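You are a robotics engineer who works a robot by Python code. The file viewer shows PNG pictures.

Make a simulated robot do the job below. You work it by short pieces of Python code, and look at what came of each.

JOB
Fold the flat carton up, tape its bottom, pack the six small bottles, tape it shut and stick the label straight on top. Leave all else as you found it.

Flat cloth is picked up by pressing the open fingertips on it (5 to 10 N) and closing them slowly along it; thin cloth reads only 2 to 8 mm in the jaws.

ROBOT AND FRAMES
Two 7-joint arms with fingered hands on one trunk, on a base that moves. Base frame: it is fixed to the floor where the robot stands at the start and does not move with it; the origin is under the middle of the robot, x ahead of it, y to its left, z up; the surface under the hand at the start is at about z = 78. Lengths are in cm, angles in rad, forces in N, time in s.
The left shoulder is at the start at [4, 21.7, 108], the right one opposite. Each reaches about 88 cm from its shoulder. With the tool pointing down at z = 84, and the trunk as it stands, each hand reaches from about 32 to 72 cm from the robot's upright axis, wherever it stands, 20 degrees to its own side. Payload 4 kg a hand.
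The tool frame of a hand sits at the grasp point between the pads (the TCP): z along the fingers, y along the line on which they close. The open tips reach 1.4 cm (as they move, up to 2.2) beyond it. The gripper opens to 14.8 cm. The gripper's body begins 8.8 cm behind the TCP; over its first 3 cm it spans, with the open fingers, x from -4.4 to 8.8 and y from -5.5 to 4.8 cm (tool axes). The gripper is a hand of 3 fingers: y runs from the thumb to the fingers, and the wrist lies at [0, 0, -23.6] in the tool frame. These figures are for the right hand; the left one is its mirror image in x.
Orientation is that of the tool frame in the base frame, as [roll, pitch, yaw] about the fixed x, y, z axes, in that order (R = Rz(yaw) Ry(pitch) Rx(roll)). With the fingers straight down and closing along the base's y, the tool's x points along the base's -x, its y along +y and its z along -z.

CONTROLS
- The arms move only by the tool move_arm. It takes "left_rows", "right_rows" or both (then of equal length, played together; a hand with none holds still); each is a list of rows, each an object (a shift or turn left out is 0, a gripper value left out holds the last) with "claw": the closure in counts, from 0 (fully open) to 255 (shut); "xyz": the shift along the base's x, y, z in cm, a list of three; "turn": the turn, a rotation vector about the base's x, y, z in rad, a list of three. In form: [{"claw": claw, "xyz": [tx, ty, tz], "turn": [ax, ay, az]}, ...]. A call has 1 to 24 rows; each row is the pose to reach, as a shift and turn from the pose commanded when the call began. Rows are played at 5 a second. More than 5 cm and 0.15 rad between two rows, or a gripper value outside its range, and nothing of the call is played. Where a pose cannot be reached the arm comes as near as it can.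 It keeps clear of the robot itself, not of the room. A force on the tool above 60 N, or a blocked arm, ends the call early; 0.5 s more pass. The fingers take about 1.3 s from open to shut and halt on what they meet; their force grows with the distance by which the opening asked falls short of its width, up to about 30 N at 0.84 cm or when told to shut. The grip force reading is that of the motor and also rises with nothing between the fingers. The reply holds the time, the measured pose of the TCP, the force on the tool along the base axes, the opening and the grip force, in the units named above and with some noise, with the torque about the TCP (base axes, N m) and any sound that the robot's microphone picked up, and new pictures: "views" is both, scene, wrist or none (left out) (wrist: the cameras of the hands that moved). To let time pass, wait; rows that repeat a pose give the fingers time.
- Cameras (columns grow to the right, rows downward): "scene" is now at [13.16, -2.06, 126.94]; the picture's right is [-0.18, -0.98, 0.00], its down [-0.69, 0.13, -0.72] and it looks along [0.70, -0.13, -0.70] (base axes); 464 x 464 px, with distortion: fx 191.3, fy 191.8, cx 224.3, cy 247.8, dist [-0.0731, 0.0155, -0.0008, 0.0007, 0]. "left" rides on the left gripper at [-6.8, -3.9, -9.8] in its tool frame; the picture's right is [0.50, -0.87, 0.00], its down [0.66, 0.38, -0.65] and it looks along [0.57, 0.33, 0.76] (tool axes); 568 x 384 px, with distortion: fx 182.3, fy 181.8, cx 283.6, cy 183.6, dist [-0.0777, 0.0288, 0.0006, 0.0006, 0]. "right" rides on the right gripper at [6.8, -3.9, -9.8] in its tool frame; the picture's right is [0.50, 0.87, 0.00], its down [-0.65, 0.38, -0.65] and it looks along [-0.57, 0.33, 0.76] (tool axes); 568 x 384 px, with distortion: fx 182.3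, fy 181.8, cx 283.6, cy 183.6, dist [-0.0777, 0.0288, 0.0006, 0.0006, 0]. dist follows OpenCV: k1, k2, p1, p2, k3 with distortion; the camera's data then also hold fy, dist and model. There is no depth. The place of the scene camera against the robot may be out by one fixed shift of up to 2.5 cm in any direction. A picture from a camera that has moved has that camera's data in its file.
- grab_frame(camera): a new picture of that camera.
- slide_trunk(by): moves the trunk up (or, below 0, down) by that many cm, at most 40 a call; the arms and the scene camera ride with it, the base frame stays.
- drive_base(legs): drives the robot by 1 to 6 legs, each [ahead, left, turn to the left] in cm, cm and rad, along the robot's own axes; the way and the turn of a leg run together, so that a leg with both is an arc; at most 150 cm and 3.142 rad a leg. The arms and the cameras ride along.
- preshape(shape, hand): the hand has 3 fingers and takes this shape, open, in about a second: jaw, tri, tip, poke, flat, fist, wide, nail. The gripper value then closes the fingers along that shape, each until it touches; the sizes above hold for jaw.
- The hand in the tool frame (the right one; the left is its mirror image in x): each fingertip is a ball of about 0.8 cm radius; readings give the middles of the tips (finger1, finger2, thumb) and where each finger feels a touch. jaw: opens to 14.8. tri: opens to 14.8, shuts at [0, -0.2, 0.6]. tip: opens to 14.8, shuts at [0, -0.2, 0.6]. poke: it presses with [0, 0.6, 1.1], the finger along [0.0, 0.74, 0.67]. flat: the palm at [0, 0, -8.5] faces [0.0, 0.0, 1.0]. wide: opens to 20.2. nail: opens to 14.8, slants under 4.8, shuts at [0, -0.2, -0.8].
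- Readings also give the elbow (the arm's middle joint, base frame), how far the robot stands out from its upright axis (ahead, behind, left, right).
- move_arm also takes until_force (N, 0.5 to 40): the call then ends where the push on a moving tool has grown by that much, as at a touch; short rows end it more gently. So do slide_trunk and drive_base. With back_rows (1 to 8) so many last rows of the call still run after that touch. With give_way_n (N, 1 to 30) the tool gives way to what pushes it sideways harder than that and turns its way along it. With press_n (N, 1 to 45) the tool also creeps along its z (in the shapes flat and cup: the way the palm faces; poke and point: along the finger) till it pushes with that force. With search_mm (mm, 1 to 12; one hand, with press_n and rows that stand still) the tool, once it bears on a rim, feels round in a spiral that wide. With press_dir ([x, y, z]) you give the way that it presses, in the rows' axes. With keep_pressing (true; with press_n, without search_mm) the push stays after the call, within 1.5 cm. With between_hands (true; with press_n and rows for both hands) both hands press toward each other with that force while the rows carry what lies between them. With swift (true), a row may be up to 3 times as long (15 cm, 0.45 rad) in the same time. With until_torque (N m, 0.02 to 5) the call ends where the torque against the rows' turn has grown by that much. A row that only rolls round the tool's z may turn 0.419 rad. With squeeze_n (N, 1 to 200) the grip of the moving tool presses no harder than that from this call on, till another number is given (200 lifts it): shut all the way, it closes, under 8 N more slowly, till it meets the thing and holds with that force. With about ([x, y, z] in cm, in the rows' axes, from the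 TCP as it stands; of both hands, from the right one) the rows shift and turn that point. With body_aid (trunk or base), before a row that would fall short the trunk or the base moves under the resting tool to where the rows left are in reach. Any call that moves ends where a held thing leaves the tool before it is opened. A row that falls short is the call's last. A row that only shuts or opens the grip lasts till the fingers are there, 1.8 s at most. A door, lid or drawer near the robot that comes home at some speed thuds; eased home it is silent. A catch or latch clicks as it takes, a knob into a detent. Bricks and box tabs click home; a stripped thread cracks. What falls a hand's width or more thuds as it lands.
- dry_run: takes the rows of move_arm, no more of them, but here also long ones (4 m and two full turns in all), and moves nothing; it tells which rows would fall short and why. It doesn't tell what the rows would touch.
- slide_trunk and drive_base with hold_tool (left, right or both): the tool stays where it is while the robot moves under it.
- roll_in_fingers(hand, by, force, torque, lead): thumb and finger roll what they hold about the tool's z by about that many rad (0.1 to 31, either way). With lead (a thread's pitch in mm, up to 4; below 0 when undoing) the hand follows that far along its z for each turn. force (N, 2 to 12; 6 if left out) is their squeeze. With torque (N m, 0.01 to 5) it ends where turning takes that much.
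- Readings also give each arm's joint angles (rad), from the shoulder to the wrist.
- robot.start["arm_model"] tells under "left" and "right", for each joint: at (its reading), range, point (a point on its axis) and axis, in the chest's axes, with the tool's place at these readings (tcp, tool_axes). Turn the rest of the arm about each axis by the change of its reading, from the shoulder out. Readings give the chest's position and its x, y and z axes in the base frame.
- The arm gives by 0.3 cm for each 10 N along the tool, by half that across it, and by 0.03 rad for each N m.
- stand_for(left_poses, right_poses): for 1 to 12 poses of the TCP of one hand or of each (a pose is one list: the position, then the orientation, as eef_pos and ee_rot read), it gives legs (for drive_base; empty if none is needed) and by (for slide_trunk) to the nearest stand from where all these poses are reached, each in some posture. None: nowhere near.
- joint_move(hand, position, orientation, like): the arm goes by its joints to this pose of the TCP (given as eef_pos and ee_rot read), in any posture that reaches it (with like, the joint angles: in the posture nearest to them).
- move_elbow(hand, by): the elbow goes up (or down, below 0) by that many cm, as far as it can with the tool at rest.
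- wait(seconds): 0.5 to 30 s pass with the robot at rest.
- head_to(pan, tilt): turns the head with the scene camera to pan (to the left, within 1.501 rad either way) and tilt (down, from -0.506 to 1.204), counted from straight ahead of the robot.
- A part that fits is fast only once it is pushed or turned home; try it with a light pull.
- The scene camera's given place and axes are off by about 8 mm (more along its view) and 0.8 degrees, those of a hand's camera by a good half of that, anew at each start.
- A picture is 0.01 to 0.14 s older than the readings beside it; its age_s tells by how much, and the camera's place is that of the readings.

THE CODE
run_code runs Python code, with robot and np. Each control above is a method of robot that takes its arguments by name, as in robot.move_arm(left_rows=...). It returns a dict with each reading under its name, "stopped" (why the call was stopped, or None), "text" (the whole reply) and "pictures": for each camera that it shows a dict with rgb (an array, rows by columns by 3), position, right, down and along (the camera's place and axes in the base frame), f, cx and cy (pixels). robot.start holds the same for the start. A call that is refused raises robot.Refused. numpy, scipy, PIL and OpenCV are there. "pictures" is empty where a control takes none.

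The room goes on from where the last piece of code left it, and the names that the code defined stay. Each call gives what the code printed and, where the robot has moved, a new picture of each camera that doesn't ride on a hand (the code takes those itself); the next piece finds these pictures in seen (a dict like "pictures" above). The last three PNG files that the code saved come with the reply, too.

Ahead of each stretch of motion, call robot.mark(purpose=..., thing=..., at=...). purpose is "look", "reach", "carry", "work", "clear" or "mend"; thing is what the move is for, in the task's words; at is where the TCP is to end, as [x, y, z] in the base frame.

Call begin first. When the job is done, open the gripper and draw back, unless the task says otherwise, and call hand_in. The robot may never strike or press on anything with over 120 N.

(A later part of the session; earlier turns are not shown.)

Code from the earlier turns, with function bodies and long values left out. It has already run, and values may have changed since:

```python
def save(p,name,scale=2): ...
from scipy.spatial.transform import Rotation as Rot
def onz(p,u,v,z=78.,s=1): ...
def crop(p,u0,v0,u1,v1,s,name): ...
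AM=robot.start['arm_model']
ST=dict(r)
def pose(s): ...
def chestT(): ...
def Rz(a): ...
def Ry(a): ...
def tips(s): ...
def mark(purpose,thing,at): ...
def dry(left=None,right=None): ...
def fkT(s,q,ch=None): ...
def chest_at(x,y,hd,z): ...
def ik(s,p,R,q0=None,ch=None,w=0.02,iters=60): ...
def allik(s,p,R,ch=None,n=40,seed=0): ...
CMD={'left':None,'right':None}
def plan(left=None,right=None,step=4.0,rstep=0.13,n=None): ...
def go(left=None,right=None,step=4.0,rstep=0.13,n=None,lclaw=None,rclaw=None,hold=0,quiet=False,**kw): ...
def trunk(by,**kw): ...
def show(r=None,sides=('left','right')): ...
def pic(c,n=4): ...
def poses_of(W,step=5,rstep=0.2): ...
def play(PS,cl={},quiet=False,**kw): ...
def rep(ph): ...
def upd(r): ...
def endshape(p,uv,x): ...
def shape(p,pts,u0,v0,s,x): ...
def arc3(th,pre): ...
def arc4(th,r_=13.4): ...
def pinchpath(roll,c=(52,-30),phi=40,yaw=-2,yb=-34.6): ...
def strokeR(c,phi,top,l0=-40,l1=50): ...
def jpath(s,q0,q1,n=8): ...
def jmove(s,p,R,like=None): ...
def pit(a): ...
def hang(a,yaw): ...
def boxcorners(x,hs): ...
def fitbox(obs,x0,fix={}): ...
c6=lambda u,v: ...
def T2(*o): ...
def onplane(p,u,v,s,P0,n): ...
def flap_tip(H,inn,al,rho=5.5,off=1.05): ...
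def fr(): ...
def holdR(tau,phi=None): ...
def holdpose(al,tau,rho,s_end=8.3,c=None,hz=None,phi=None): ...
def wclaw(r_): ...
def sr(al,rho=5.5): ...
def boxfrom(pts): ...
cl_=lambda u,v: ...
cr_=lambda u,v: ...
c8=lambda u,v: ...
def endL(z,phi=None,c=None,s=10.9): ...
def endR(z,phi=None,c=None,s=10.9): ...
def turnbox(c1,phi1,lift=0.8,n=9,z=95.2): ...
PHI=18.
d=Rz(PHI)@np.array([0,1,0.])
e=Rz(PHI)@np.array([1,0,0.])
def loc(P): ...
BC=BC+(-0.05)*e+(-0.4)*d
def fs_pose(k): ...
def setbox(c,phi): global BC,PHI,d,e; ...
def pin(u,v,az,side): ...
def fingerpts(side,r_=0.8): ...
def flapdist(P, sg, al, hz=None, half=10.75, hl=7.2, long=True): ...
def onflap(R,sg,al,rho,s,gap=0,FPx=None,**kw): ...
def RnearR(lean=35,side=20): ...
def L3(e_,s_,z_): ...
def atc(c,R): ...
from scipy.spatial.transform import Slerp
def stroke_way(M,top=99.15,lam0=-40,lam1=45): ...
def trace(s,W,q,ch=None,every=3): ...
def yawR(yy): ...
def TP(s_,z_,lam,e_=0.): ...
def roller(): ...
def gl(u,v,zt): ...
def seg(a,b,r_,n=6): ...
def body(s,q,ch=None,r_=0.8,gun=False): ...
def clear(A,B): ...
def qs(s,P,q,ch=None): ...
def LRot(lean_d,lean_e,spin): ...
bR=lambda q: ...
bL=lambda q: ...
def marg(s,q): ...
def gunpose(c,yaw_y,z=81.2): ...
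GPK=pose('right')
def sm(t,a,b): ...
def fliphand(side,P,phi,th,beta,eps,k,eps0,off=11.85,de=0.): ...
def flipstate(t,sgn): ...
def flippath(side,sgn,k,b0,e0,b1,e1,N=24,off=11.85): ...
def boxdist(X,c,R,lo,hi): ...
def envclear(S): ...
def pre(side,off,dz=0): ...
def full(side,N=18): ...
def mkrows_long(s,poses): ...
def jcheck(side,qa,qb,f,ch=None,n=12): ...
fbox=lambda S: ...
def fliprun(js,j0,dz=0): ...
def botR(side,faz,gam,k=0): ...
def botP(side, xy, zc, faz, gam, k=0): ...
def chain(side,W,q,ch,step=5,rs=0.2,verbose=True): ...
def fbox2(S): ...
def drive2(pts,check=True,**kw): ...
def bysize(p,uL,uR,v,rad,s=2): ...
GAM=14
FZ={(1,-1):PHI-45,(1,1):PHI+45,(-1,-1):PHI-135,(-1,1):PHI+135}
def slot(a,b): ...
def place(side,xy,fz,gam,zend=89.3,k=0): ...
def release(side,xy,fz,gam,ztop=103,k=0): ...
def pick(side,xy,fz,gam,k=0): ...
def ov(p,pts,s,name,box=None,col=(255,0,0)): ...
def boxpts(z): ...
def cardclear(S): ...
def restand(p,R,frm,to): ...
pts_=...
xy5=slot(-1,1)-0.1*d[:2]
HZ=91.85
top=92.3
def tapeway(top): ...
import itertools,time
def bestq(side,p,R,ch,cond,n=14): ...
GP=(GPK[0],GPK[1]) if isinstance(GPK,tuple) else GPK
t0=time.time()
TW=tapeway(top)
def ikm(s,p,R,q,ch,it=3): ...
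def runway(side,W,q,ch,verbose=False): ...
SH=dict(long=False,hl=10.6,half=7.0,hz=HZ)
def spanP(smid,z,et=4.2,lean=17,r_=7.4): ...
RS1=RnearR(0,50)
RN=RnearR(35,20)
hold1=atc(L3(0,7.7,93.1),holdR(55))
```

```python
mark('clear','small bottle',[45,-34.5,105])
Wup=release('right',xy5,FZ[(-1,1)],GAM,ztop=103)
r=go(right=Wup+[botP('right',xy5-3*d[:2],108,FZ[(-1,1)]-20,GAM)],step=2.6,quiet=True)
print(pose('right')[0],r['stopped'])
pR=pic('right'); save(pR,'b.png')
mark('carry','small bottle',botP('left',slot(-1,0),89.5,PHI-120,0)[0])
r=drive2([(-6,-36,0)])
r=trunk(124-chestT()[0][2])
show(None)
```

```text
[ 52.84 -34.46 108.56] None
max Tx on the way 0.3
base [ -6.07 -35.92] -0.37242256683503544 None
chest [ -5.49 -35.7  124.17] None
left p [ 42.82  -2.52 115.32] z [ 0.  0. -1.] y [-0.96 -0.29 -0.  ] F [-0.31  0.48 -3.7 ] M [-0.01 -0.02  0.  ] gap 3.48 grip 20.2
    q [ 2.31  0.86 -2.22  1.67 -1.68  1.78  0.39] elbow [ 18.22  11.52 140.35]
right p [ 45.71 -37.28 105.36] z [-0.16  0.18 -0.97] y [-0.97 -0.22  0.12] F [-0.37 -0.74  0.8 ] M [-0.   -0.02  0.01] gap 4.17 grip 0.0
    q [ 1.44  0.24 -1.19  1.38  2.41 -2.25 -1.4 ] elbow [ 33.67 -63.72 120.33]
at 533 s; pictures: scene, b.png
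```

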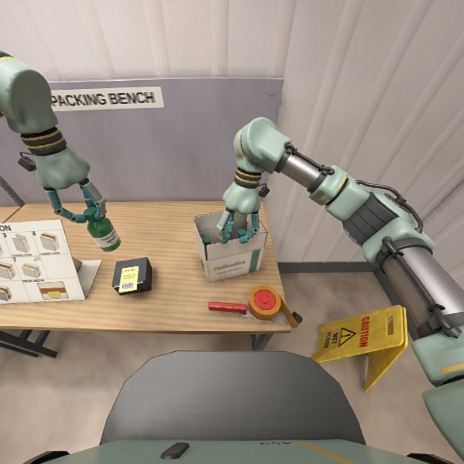

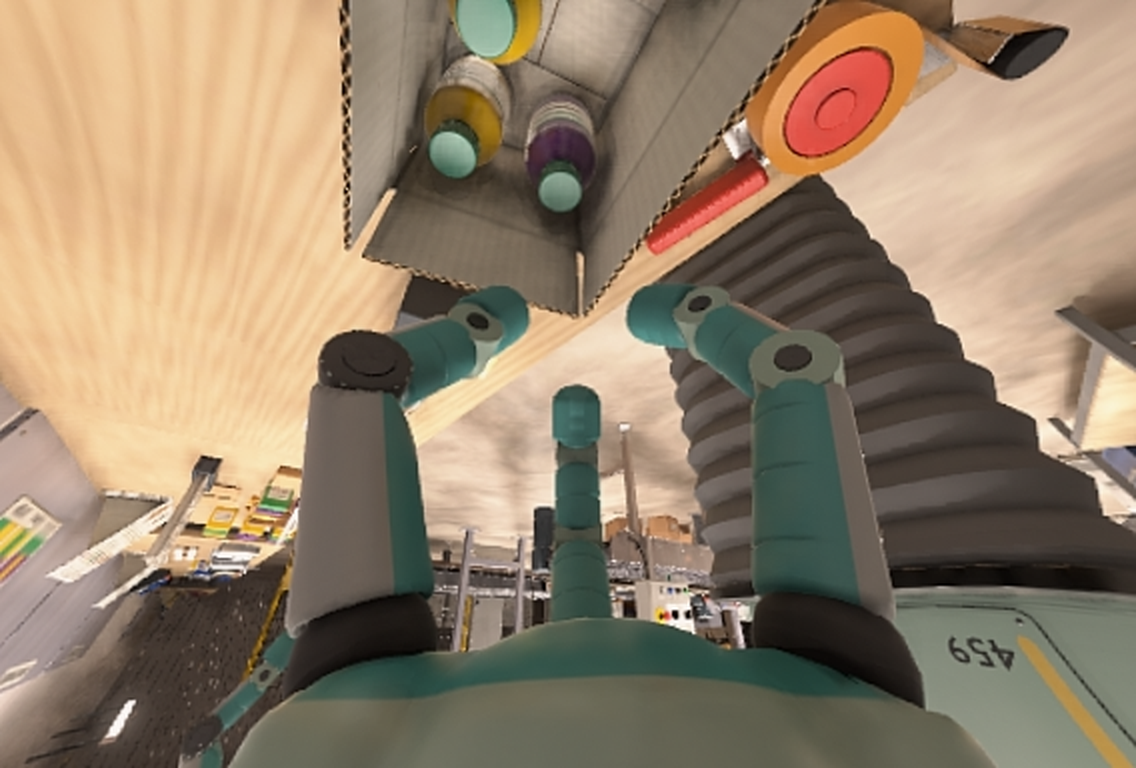

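```python
RS1=RnearR(14,45)
def fpts(side,p,R,r_=0.8): return p+fingerpts(side,r_)@R.T
def flapclear(P,sg,al,**kw):
    _,H,t,n,w=flapdist(P,sg,al,**kw); return np.abs(_).min().round(2)
for al in (-3,15,30,45,55):
    p,R=onflap(RS1,-1,al,4.9,-2.6,**SH); P=fpts('right',p,R)
    print(al,loc(p+R@[0,0,.6]),'near flap',flapclear(P,-1,0),'far',flapclear(P,1,0),'wrist',(p-23.6*R[:,2]).round(1))
WR=[atc(L3(-6,-12,105),RnearR(8,25)),atc(L3(-2.8,-15,98.5),RS1)]
WL=[botP('left',(50,-22),114,PHI-120,0),botP('left',slot(-1,0),112,PHI-120,0)]
PS,N=plan(left=WL,right=WR,step=3.5)
QL=qs('left',PS['left'],np.array(ST['left_joint angles'])); QR=qs('right',PS['right'],np.array(ST['right_joint angles']))
print([clear(body('left',a,None,2),body('right',b,None,1.5))[0] for a,b in zip(QL,QR)])
print([min(flapclear(fpts('right',p,R,1.5),-1,0),flapclear(fpts('right',p,R,1.5),-1,0,**SH)) for p,R in PS['right']])
dry(left=WL,right=WR);
```

```text
-3 [ -2.6  -12.47  96.66] near flap 2.96 far 8.2 wrist [ 59.2 -66.7 113.3]
15 [ -2.6  -10.7   96.95] near flap 2.47 far 7.48 wrist [ 58.7 -65.  113.6]
30 [-2.6  -9.26 96.73] near flap 2.33 far 7.02 wrist [ 58.3 -63.6 113.3]
45 [-2.6  -7.93 96.11] near flap 2.03 far 6.79 wrist [ 57.9 -62.3 112.7]
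55 [-2.6  -7.29 95.66] near flap 1.8 far 6.77 wrist [ 57.7 -61.7 112.3]
[np.float64(25.3), np.float64(24.1), np.float64(23.0), np.float64(22.0), np.float64(21.0), np.float64(20.2), np.float64(19.4), np.float64(18.7), np.float64(18.1), np.float64(17.6), np.float64(16.8), np.float64(15.8), np.float64(14.7), np.float64(13.6), np.float64(12.1), np.float64(12.1), np.float64(12.6), np.float64(13.5)]
[np.float64(5.66), np.float64(5.54), np.float64(5.44), np.float64(5.36), np.float64(5.28), np.float64(5.22), np.float64(5.17), np.float64(5.13), np.float64(5.1), np.float64(5.08), np.float64(5.07), np.float64(5.07), np.float64(5.1), np.float64(5.28), np.float64(5.61), np.float64(4.65), np.float64(3.38), np.float64(3.49)]
every row is in reach
left fingertips at the last pose, as now bent (base frame): [[59.1, -24.6, 112.2], [60.8, -27.6, 112.1], [62.7, -24.4, 112.1]]
right fingertips at the last pose, as now bent (base frame): [[65.9, -37.2, 99.8], [70.6, -36.4, 99.1], [68.3, -39.7, 96.4]]
at 533 s; pictures: scene
```

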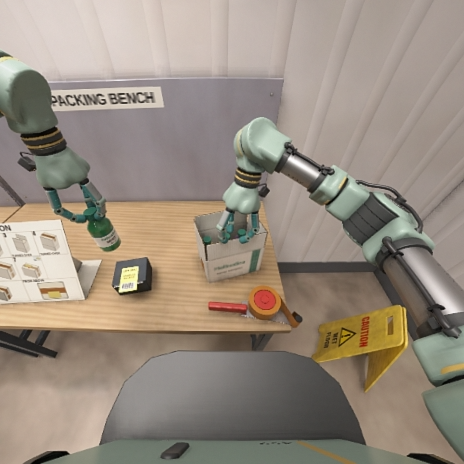

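```python
r=go(left=WL,right=WR,step=3.5,rclaw=255)
pS=pic('scene'); pR=pic('right'); pL=pic('left')
ov(pS,pts_,6,'a.png',(175,190,290,305)); ov(pR,pts_,2,'b.png'); ov(pL,pts_,2,'c.png')
```

```text
> left_touch: [[-1.17, 0.55, 0.36], [1.42, 0.74, 0.45], [0.02, -1.79, 0.43]]
  > stops so far: 1
left p [ 53.89 -37.95 112.52] z [ 0.  0. -1.] y [-0.95 -0.3  -0.  ] F [-0.48  0.62 -2.5 ] M [-0.01  0.01  0.02] gap 3.48 grip 20.5
    q [ 1.96 -0.07 -2.01  0.84 -1.55  1.82  0.54] elbow [ 32.13 -19.41 136.63]
right p [ 58.76 -52.03  98.78] z [-0.05  0.73 -0.69] y [0.13 0.68 0.72] F [-0.3  -0.45 -0.2 ] M [-0.01  0.    0.  ] gap 0.0 grip 19.9
    q [ 1.31  0.43 -1.14  0.64  2.55 -1.81 -0.76] elbow [ 31.31 -70.84 116.4 ]
at 539 s; pictures: scene, a.png, b.png, c.png
```

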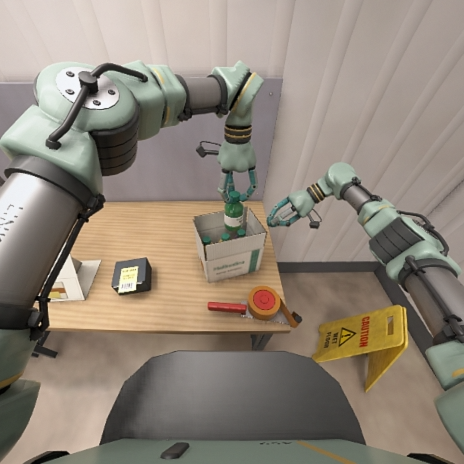

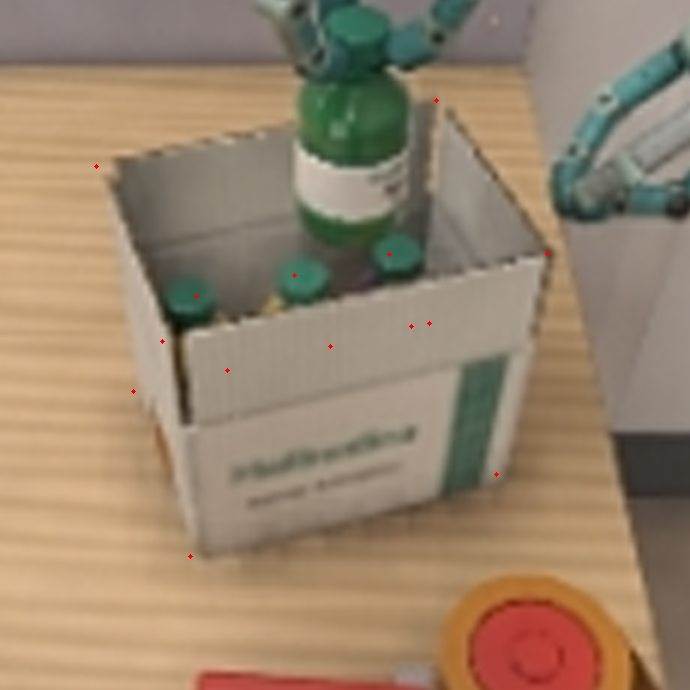

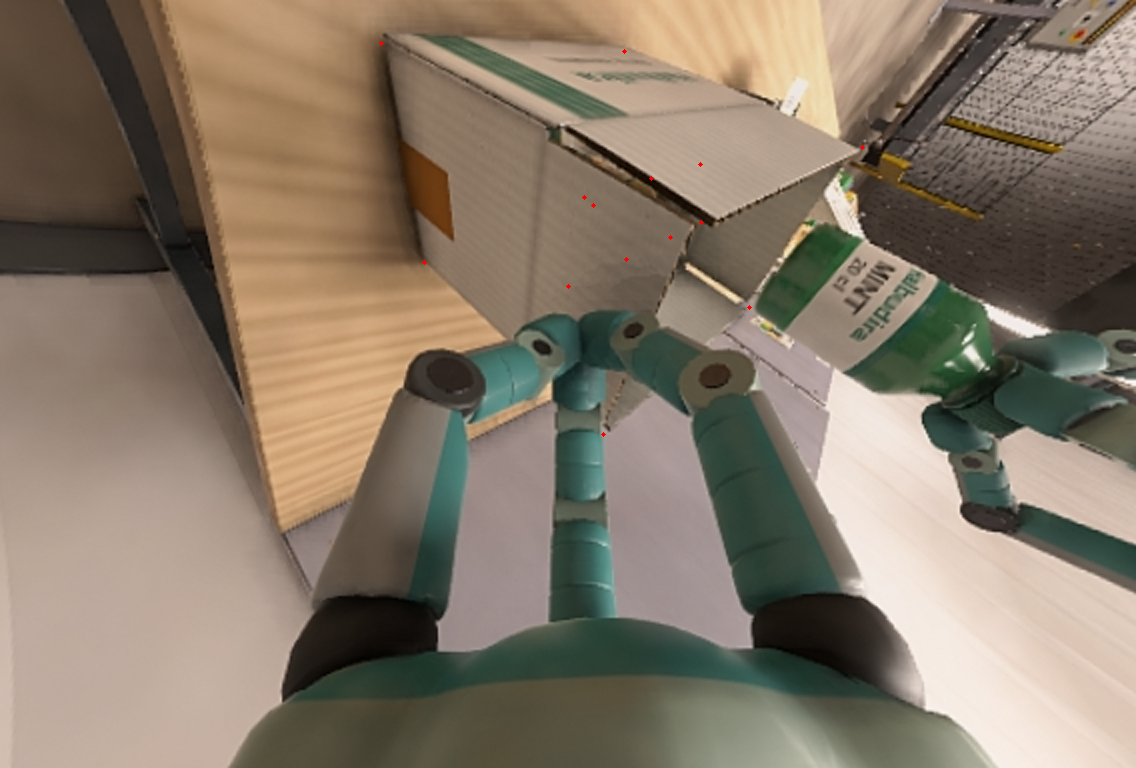

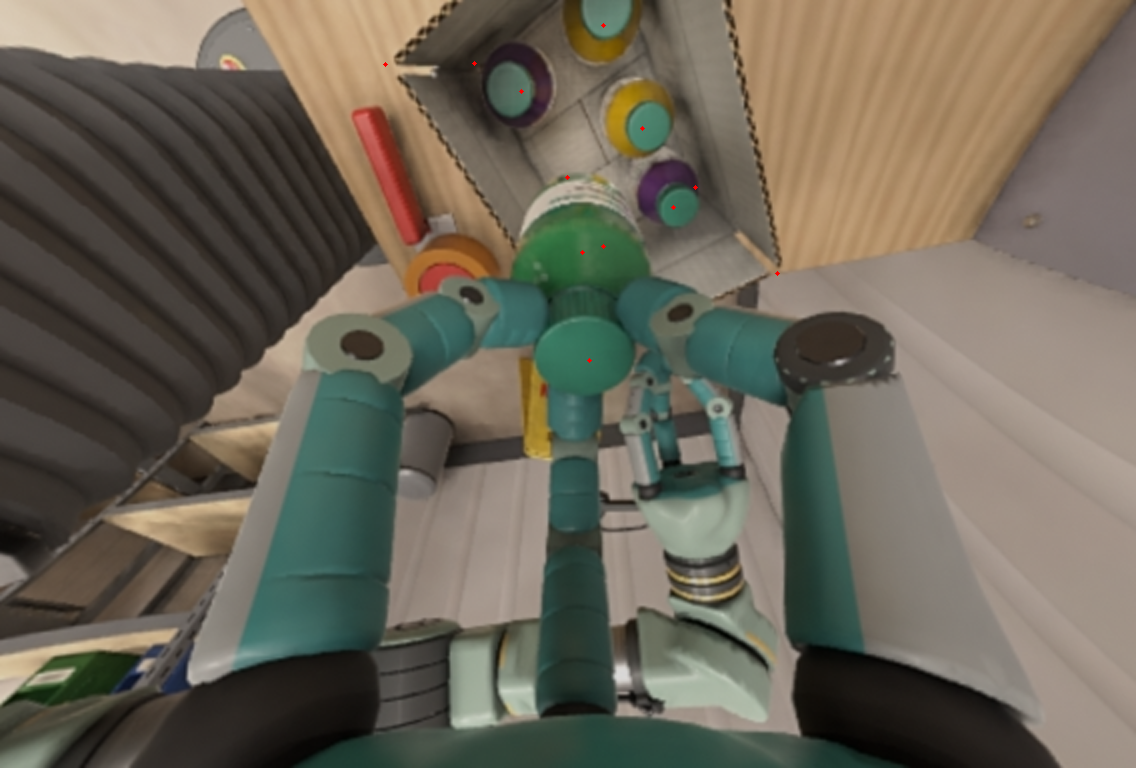

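```python
for uv in [(402,143),(447,173),(453,240),(413,205),(545,135),(533,290)]:
    print(uv,loc(onplane(pR,*uv,2,L3(0,-10.85,80),d)))
CMD['left']=None
xy6=slot(-1,0)+0.1*e[:2]
r=place('left',xy6,PHI-120,0)
pL=pic('left'); save(pL,'b.png')
```

```text
(402, 143) [ -2.19 -10.85  78.04]
(447, 173) [ -2.39 -10.85  83.48]
(453, 240) [  2.07 -10.85  83.66]
(413, 205) [  2.02 -10.85  78.33]
(545, 135) [ -7.14 -10.85  91.37]
(533, 290) [  0.77 -10.85  91.83]
before [-0.5 -0.2 -2.8]
STOPPED: stopped in row 6 (left hand): the force on the tool changed by as much as was asked; the commanded pose now lies on the row's line, as far along as the tool got
  > left_touch: [[-1.17, 0.59, 0.28], [1.42, 0.69, 0.33], [0.04, -1.83, 0.38]]
  > stops so far: 1
  > stopped in row 6 (left hand): the force on the tool changed by as much as was asked; the commanded pose now lies on the row's line, as far along as the tool got
left p [ 53.94 -37.42  90.24] z [-0.01 -0.01 -1.  ] y [-0.95 -0.3   0.01] F [ 0.35  2.07 -1.  ] M [-0.05  0.12 -0.01] gap 3.48 grip 19.7
    q [ 1.58 -0.04 -2.04  0.89 -1.66  1.43  0.78] elbow [ 34.21 -18.89 123.12]
tips at [-3.05 -0.09 89.64]
at 543 s; pictures: scene, b.png
```

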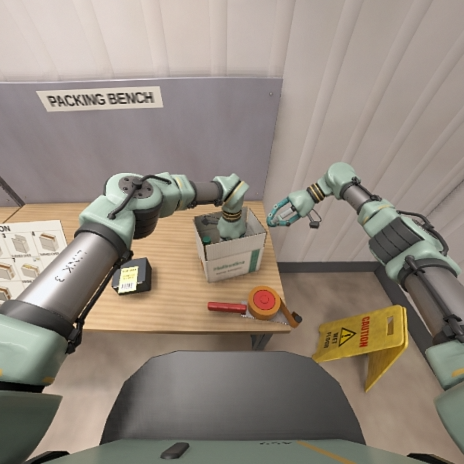

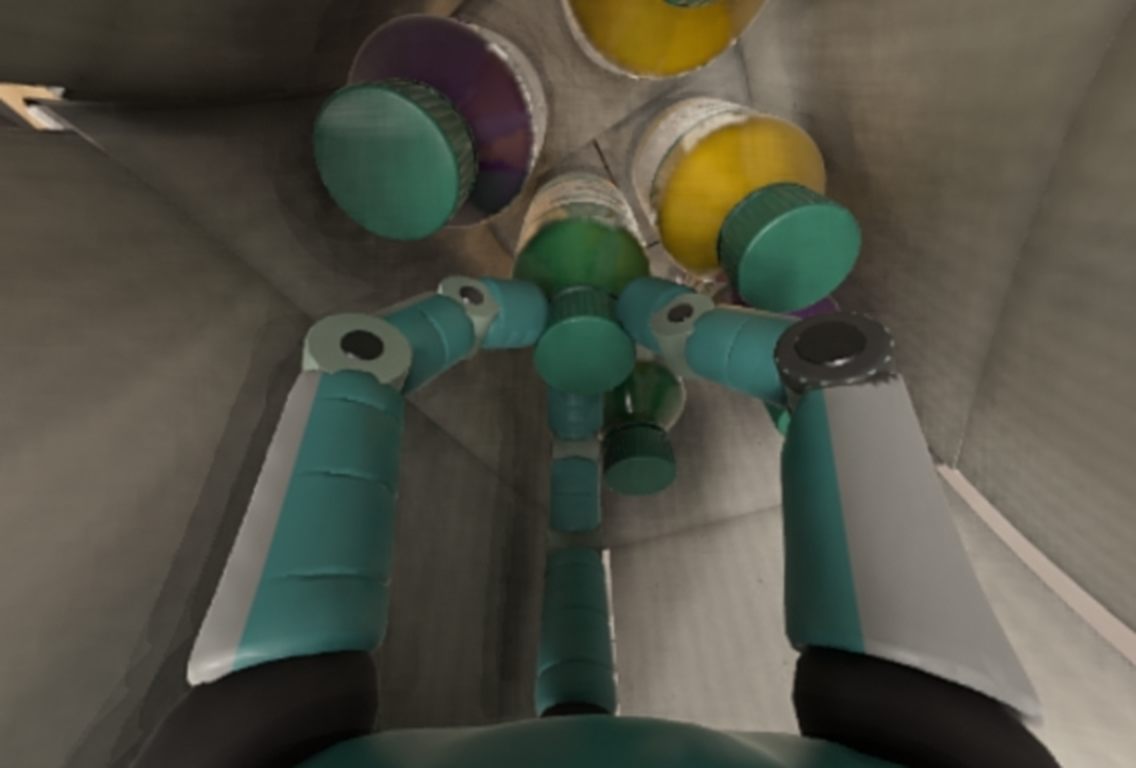

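```python
mark('clear','small bottle',[54,-37.4,103])
Wup=release('left',xy6,PHI-120,0,ztop=102.5)
r=go(left=Wup,step=2.6,quiet=True); print(r['stopped'],pose('left')[0])
pL=pic('left'); save(pL,'b.png')
mark('reach','carton flaps',spanP(6,98.3)[0])
r=go(left=[spanP(5,102),spanP(6,100.8),spanP(6,98.3)],lclaw=wclaw(7.4),step=2.2,hold=1)
print([loc(t) for t in tips('left')])
pS=pic('scene'); pR=pic('right'); pL=pic('left')
crop(pS,175,190,290,305,6,'a.png'); save(pL,'c.png')
```

```text
None [ 53.78 -37.45 102.5 ]
  > stops so far: 1
left p [ 62.11 -28.35 100.03] z [ 0.29  0.09 -0.95] y [-0.91 -0.28 -0.3 ] F [ 0.49 -0.11  0.4 ] M [ 0.    0.   -0.02] gap 13.18 grip 0.0
    q [ 1.77  0.11 -2.09  1.04 -1.81  1.35  0.84] elbow [ 34.1  -12.93 130.18]
[array([ 4.05, 12.53, 98.39]), array([ 4.17, -0.31, 98.36]), array([ 14.65,   6.06, 101.64])]
at 547 s; pictures: scene, b.png, a.png, c.png
```

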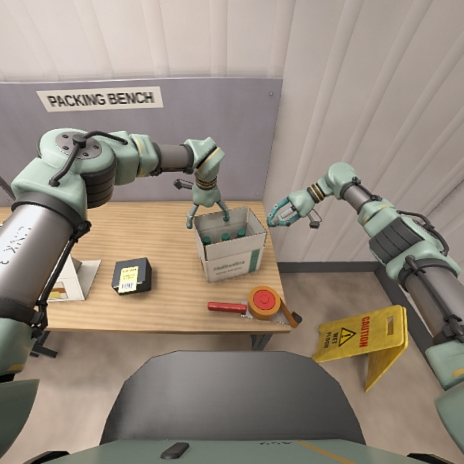

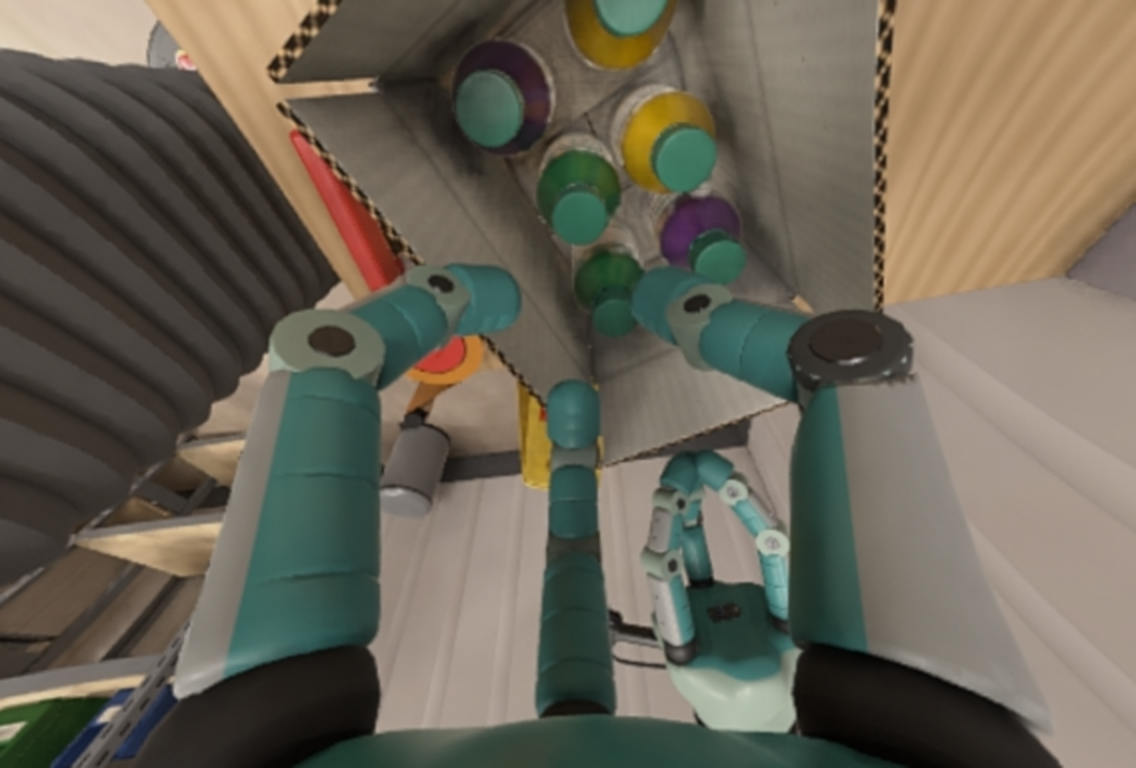

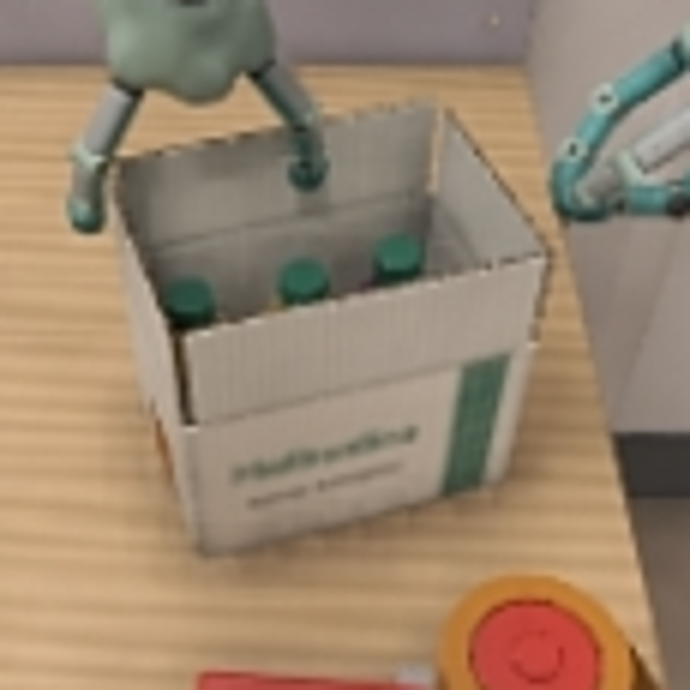

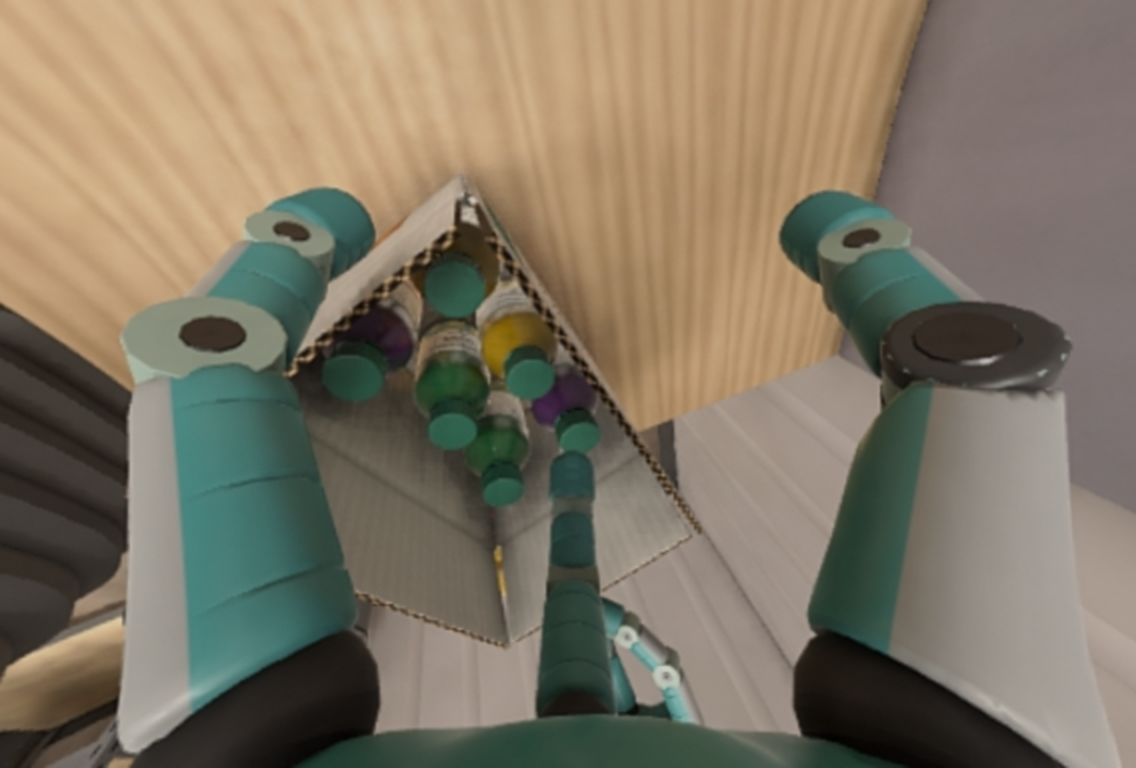

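```python
pS=pic('scene',10); crop(pS,185,205,275,265,10,'a.png'); pR=pic('right',8); crop(pR,250,40,450,240,5,'b.png')
for uv in [(718,221),(693,226),(860,150),(608,428)]: print(uv,loc(onz(pR,*uv,99.0,2)))
for uv in [(455,238),(497,247),(290,372),(700,530),(690,537),(505,645),(512,640)]: print(uv,loc(onz(pL,uv[0]-11,uv[1]+13,99.0,2)))
```

```text
(718, 221) [-6.69 -8.89 99.  ]
(693, 226) [ -7.05 -11.02  99.  ]
(860, 150) [-6.8  12.76 99.  ]
(608, 428) [ 8.14 -9.42 99.  ]
(455, 238) [ 6.5  10.77 99.  ]
(497, 247) [ 7.3   9.87 99.  ]
(290, 372) [-0.31 10.54 99.  ]
(700, 530) [  6.69 -12.08  99.  ]
(690, 537) [  5.87 -12.22  99.  ]
(505, 645) [ -9.65 -12.74  99.  ]
(512, 640) [ -8.91 -12.58  99.  ]
at 547 s; pictures: a.png, b.png
```

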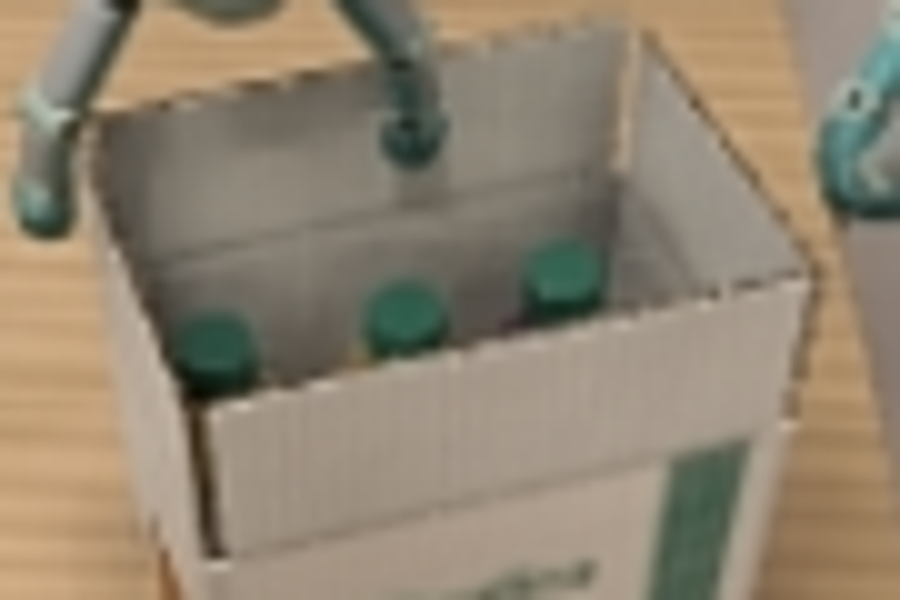

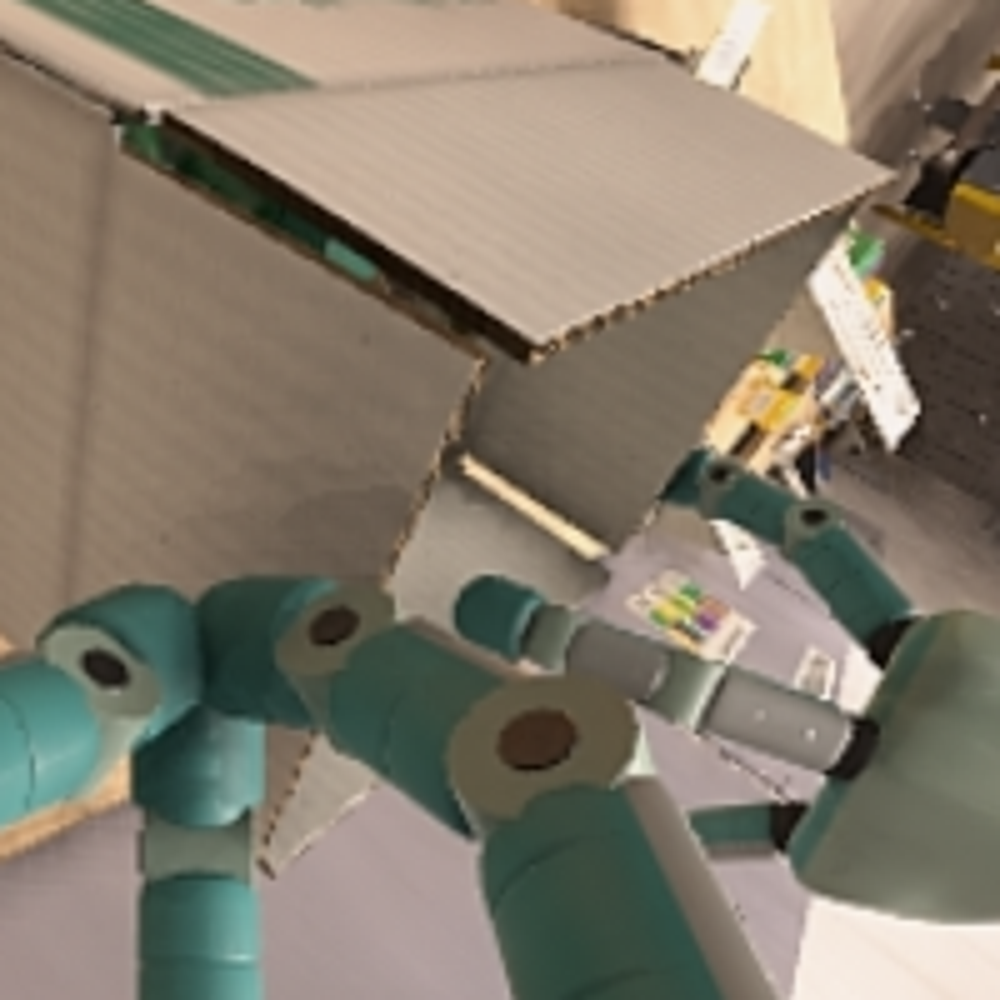

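```python
mark('work','carton flaps',spanP(0,92.6)[0])
CMD['right']=None
pr=[atc(L3(-2.7,-13.6,97.4),RS1)]+[onflap(RS1,-1,al,4.9,-2.6,**SH) for al in (-3,5,13,21,29,37,44,50)]; pr+= [pr[-1]]*3
pl=[spanP(s_,z_) for s_,z_ in [(5.7,98.2),(5.3,98.1),(4.8,98.0),(4.2,98.0),(3.6,98.0),(3.0,98.0),(2.3,98.0),(1.6,98.0),(0.9,98.0),(0.2,97.9),(0,97.6),(0,97.6)]]
pl+=[pl[-1]]; pr+=[pr[-1]]
r=play({'left':pl,'right':pr},until_force=9,squeeze_n=200)
print([loc(t) for t in tips('left')],[loc(t) for t in tips('right')])
pS=pic('scene'); pL=pic('left'); crop(pS,175,190,290,305,6,'a.png'); save(pL,'c.png')
```

```text
STOPPED: stopped in row 5 (right hand): the force on the tool changed by as much as was asked; the commanded pose now lies on the row's line, as far along as the tool got
  > left_touch: [[-6.13, 3.62, 0.64], -, -]
  > right_touch: [[2.46, 1.55, -0.21], -, -]
  > stops so far: 1
  > stopped in row 5 (right hand): the force on the tool changed by as much as was asked; the commanded pose now lies on the row's line, as far along as the tool got
left p [ 62.66 -29.49  99.67] z [ 0.28  0.09 -0.95] y [-0.91 -0.28 -0.3 ] F [-0.54  3.6   0.9 ] M [ 0.06  0.01 -0.23] gap 13.34 grip 0.0
    q [ 1.75  0.07 -2.09  0.97 -1.8   1.36  0.81] elbow [ 34.36 -14.46 129.41]
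right p [ 57.86 -48.62  97.42] z [-0.05  0.73 -0.69] y [0.14 0.69 0.71] F [ 0.07 -1.55  0.2 ] M [0.03 0.   0.02] gap 0.0 grip 30.3
    q [ 1.24  0.43 -1.07  0.78  2.44 -1.74 -0.7 ] elbow [ 30.77 -70.31 114.42]
[array([ 4.42, 11.49, 98.15]), array([ 4.31, -1.55, 98.  ]), array([ 14.83,   4.76, 101.27])] [array([ -2.97, -11.26,  97.35]), array([ -2.06, -11.53,  97.2 ]), array([ -2.77, -11.96,  96.67])]
at 550 s; pictures: scene, a.png, c.png
```

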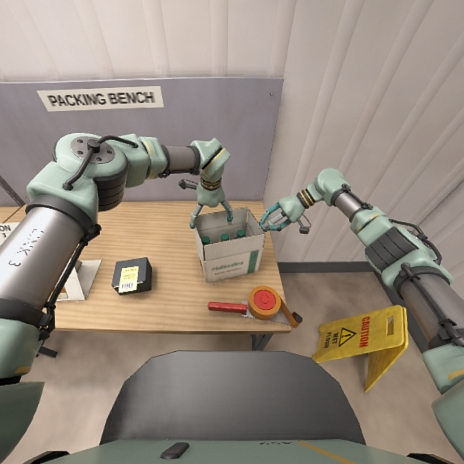

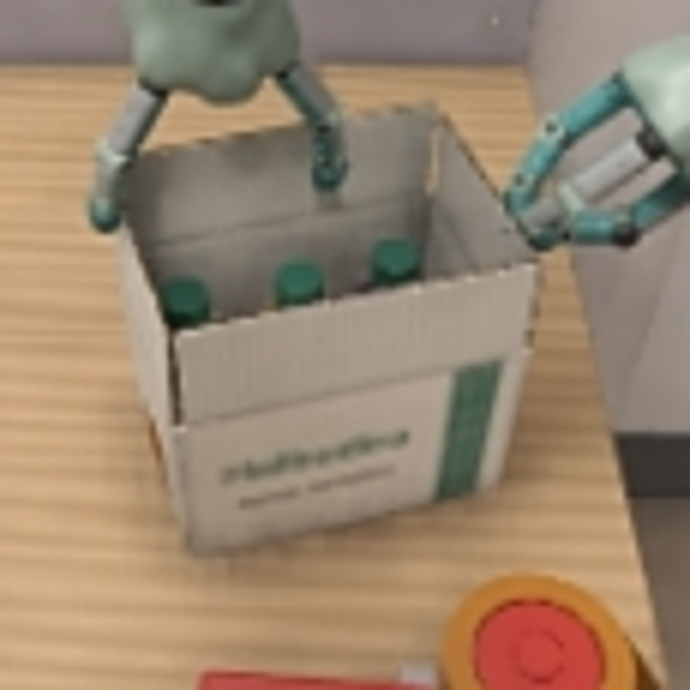

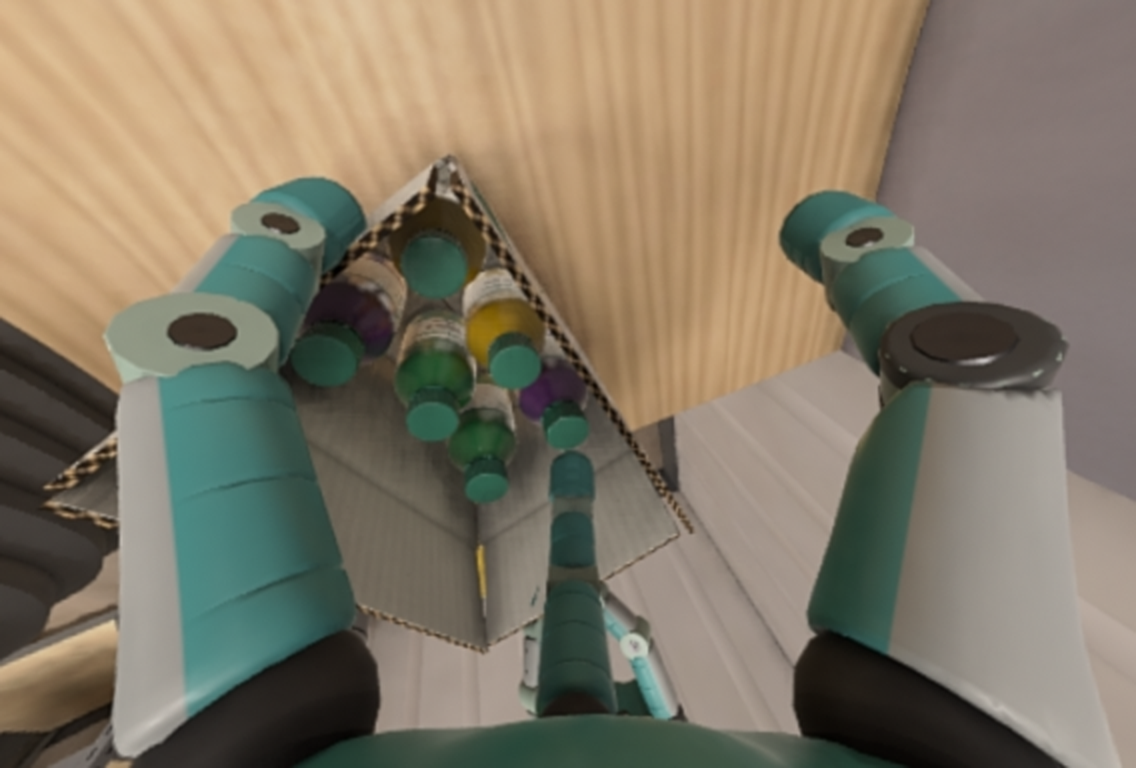

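```python
pR=pic('right',8); crop(pR,230,20,470,260,4,'b.png'); pL=pic('left',8); crop(pL,0,50,380,340,3,'c.png')
pS=pic('scene',10); crop(pS,185,205,275,265,10,'a.png')
```

```text
at 550 s; pictures: b.png, c.png, a.png
```

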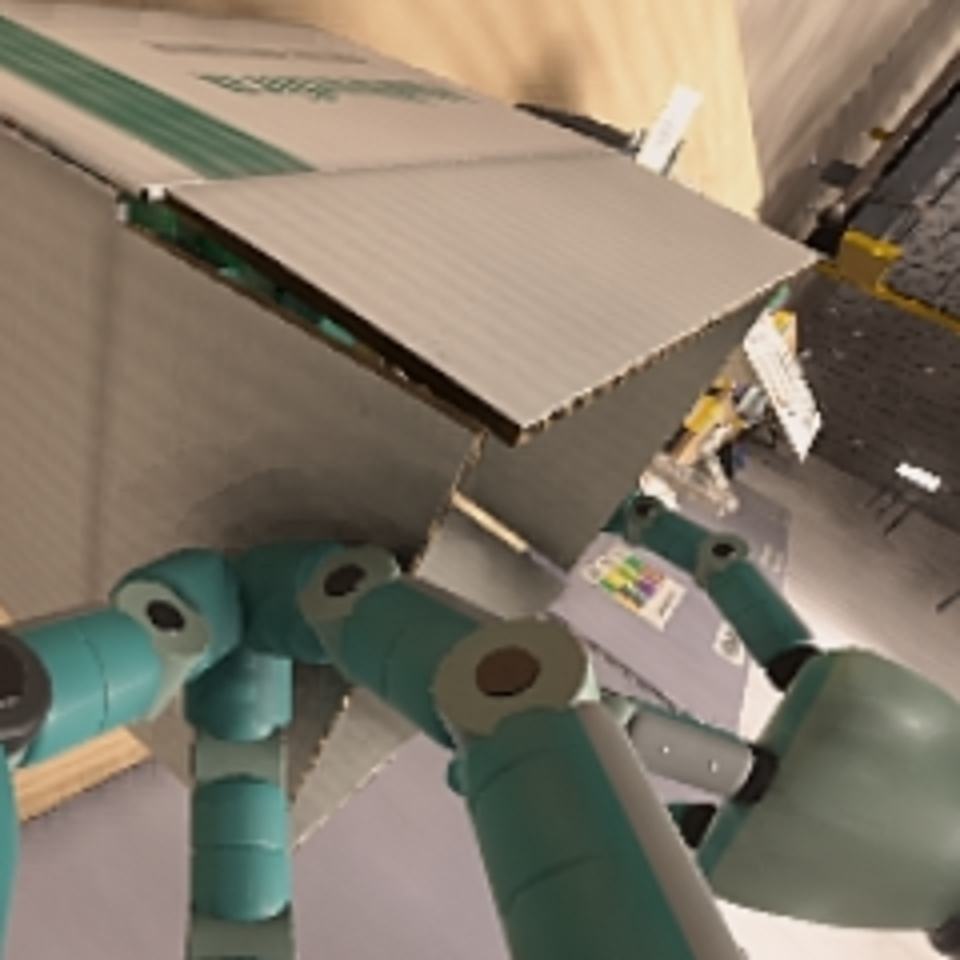

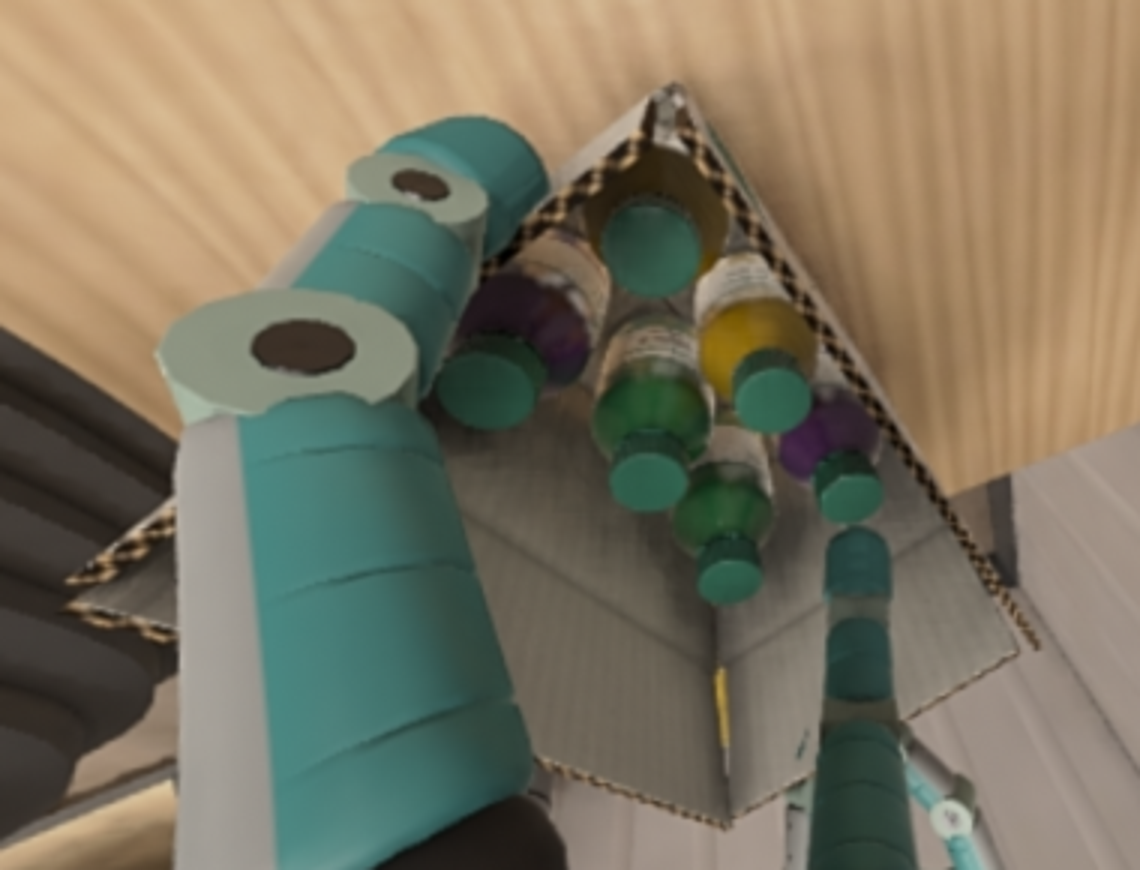

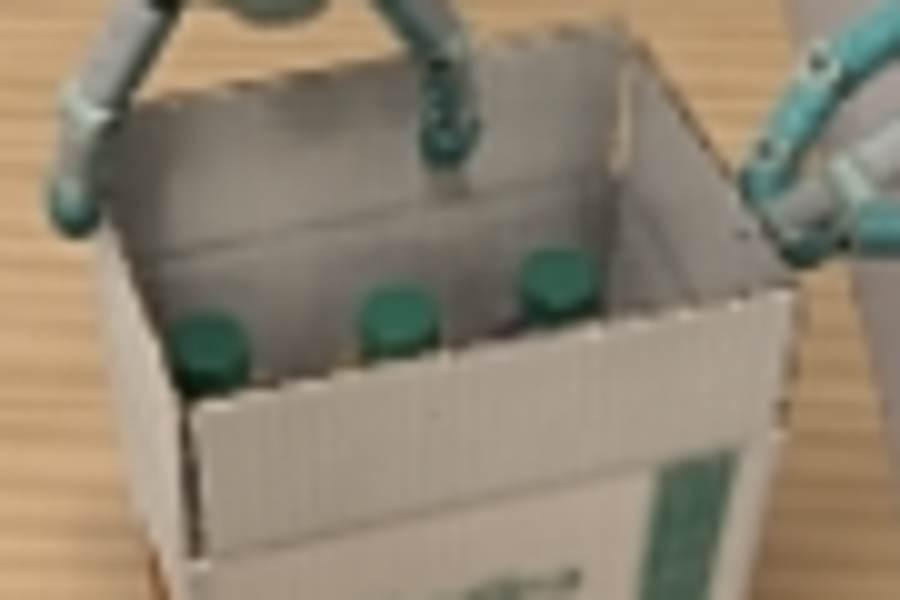

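```python
setbox((BC+0.15*d)[:2],17.0)
def spanQ(et,st,z,psi,lean=17,r_=7.4):
    R=Rz(PHI+psi)@Ry(-lean)@Rz(-PHI)@botR('left',PHI-120,0)
    t=np.array([-r_*0.866,r_*0.5,0.6])
    return L3(et,st,z)-R@t,R
def ltips(P,r_=7.4): return [loc(P[0]+P[1]@np.array([r_*np.cos(np.radians(a)),r_*np.sin(np.radians(a)),0.6])) for a in (150,30,-90)]
print(ltips(spanQ(4.2,6.4,98,0)),ltips(spanP(0,98)))
print(ltips(spanQ(0.5,12,97.7,-27,20)))
mark('mend','carton flaps',spanQ(0.5,8.6,97.7,-27,20)[0])
CMD['left']=CMD['right']=None
pb=pose('right')[0]-0.7*d
r=go(left=[spanQ(3.5,12.1,98.1,-6,19),spanQ(0.5,12.0,97.7,-27,20)],right=[(pb,RS1),(pb,RS1)],step=1.2,rstep=0.07,hold=1)
print([loc(t) for t in tips('left')])
pR=pic('right',8); crop(pR,230,20,470,260,4,'b.png'); pL=pic('left',8); save(pL,'c.png')
pS=pic('scene',10); crop(pS,185,205,275,265,10,'a.png')
```

```text
[array([ 4.2,  6.4, 98. ]), array([ 4.2 , -6.42, 98.  ]), array([ 14.81,  -0.01, 101.25])] [array([ 4.2 ,  6.41, 98.  ]), array([ 4.2 , -6.41, 98.  ]), array([ 14.81,  -0.  , 101.25])]
[array([ 0.5, 12. , 97.7]), array([-5.32,  0.58, 97.7 ]), array([  6.88,   1.55, 101.5 ])]
  > stops so far: 1
left p [ 55.83 -31.82  99.59] z [ 0.34 -0.06 -0.94] y [-0.93  0.16 -0.34] F [ 0.14  0.17 -0.2 ] M [-0.01  0.02  0.03] gap 13.11 grip 0.1
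    q [ 1.83  0.24 -2.07  1.48 -1.92  1.16  0.79] elbow [ 33.1   -8.01 131.97]
right p [ 58.04 -49.36  97.41] z [-0.05  0.73 -0.69] y [0.14 0.69 0.71] F [-0.25  0.26 -0.6 ] M [ 0.    0.02 -0.01] gap 0.0 grip 29.9
    q [ 1.25  0.42 -1.06  0.74  2.45 -1.76 -0.71] elbow [ 30.85 -70.3  114.68]
[array([ 0.4 , 11.8 , 97.71]), array([-5.39,  0.25, 97.81]), array([  6.71,   1.28, 101.5 ])]
at 553 s; pictures: scene, b.png, c.png, a.png
```

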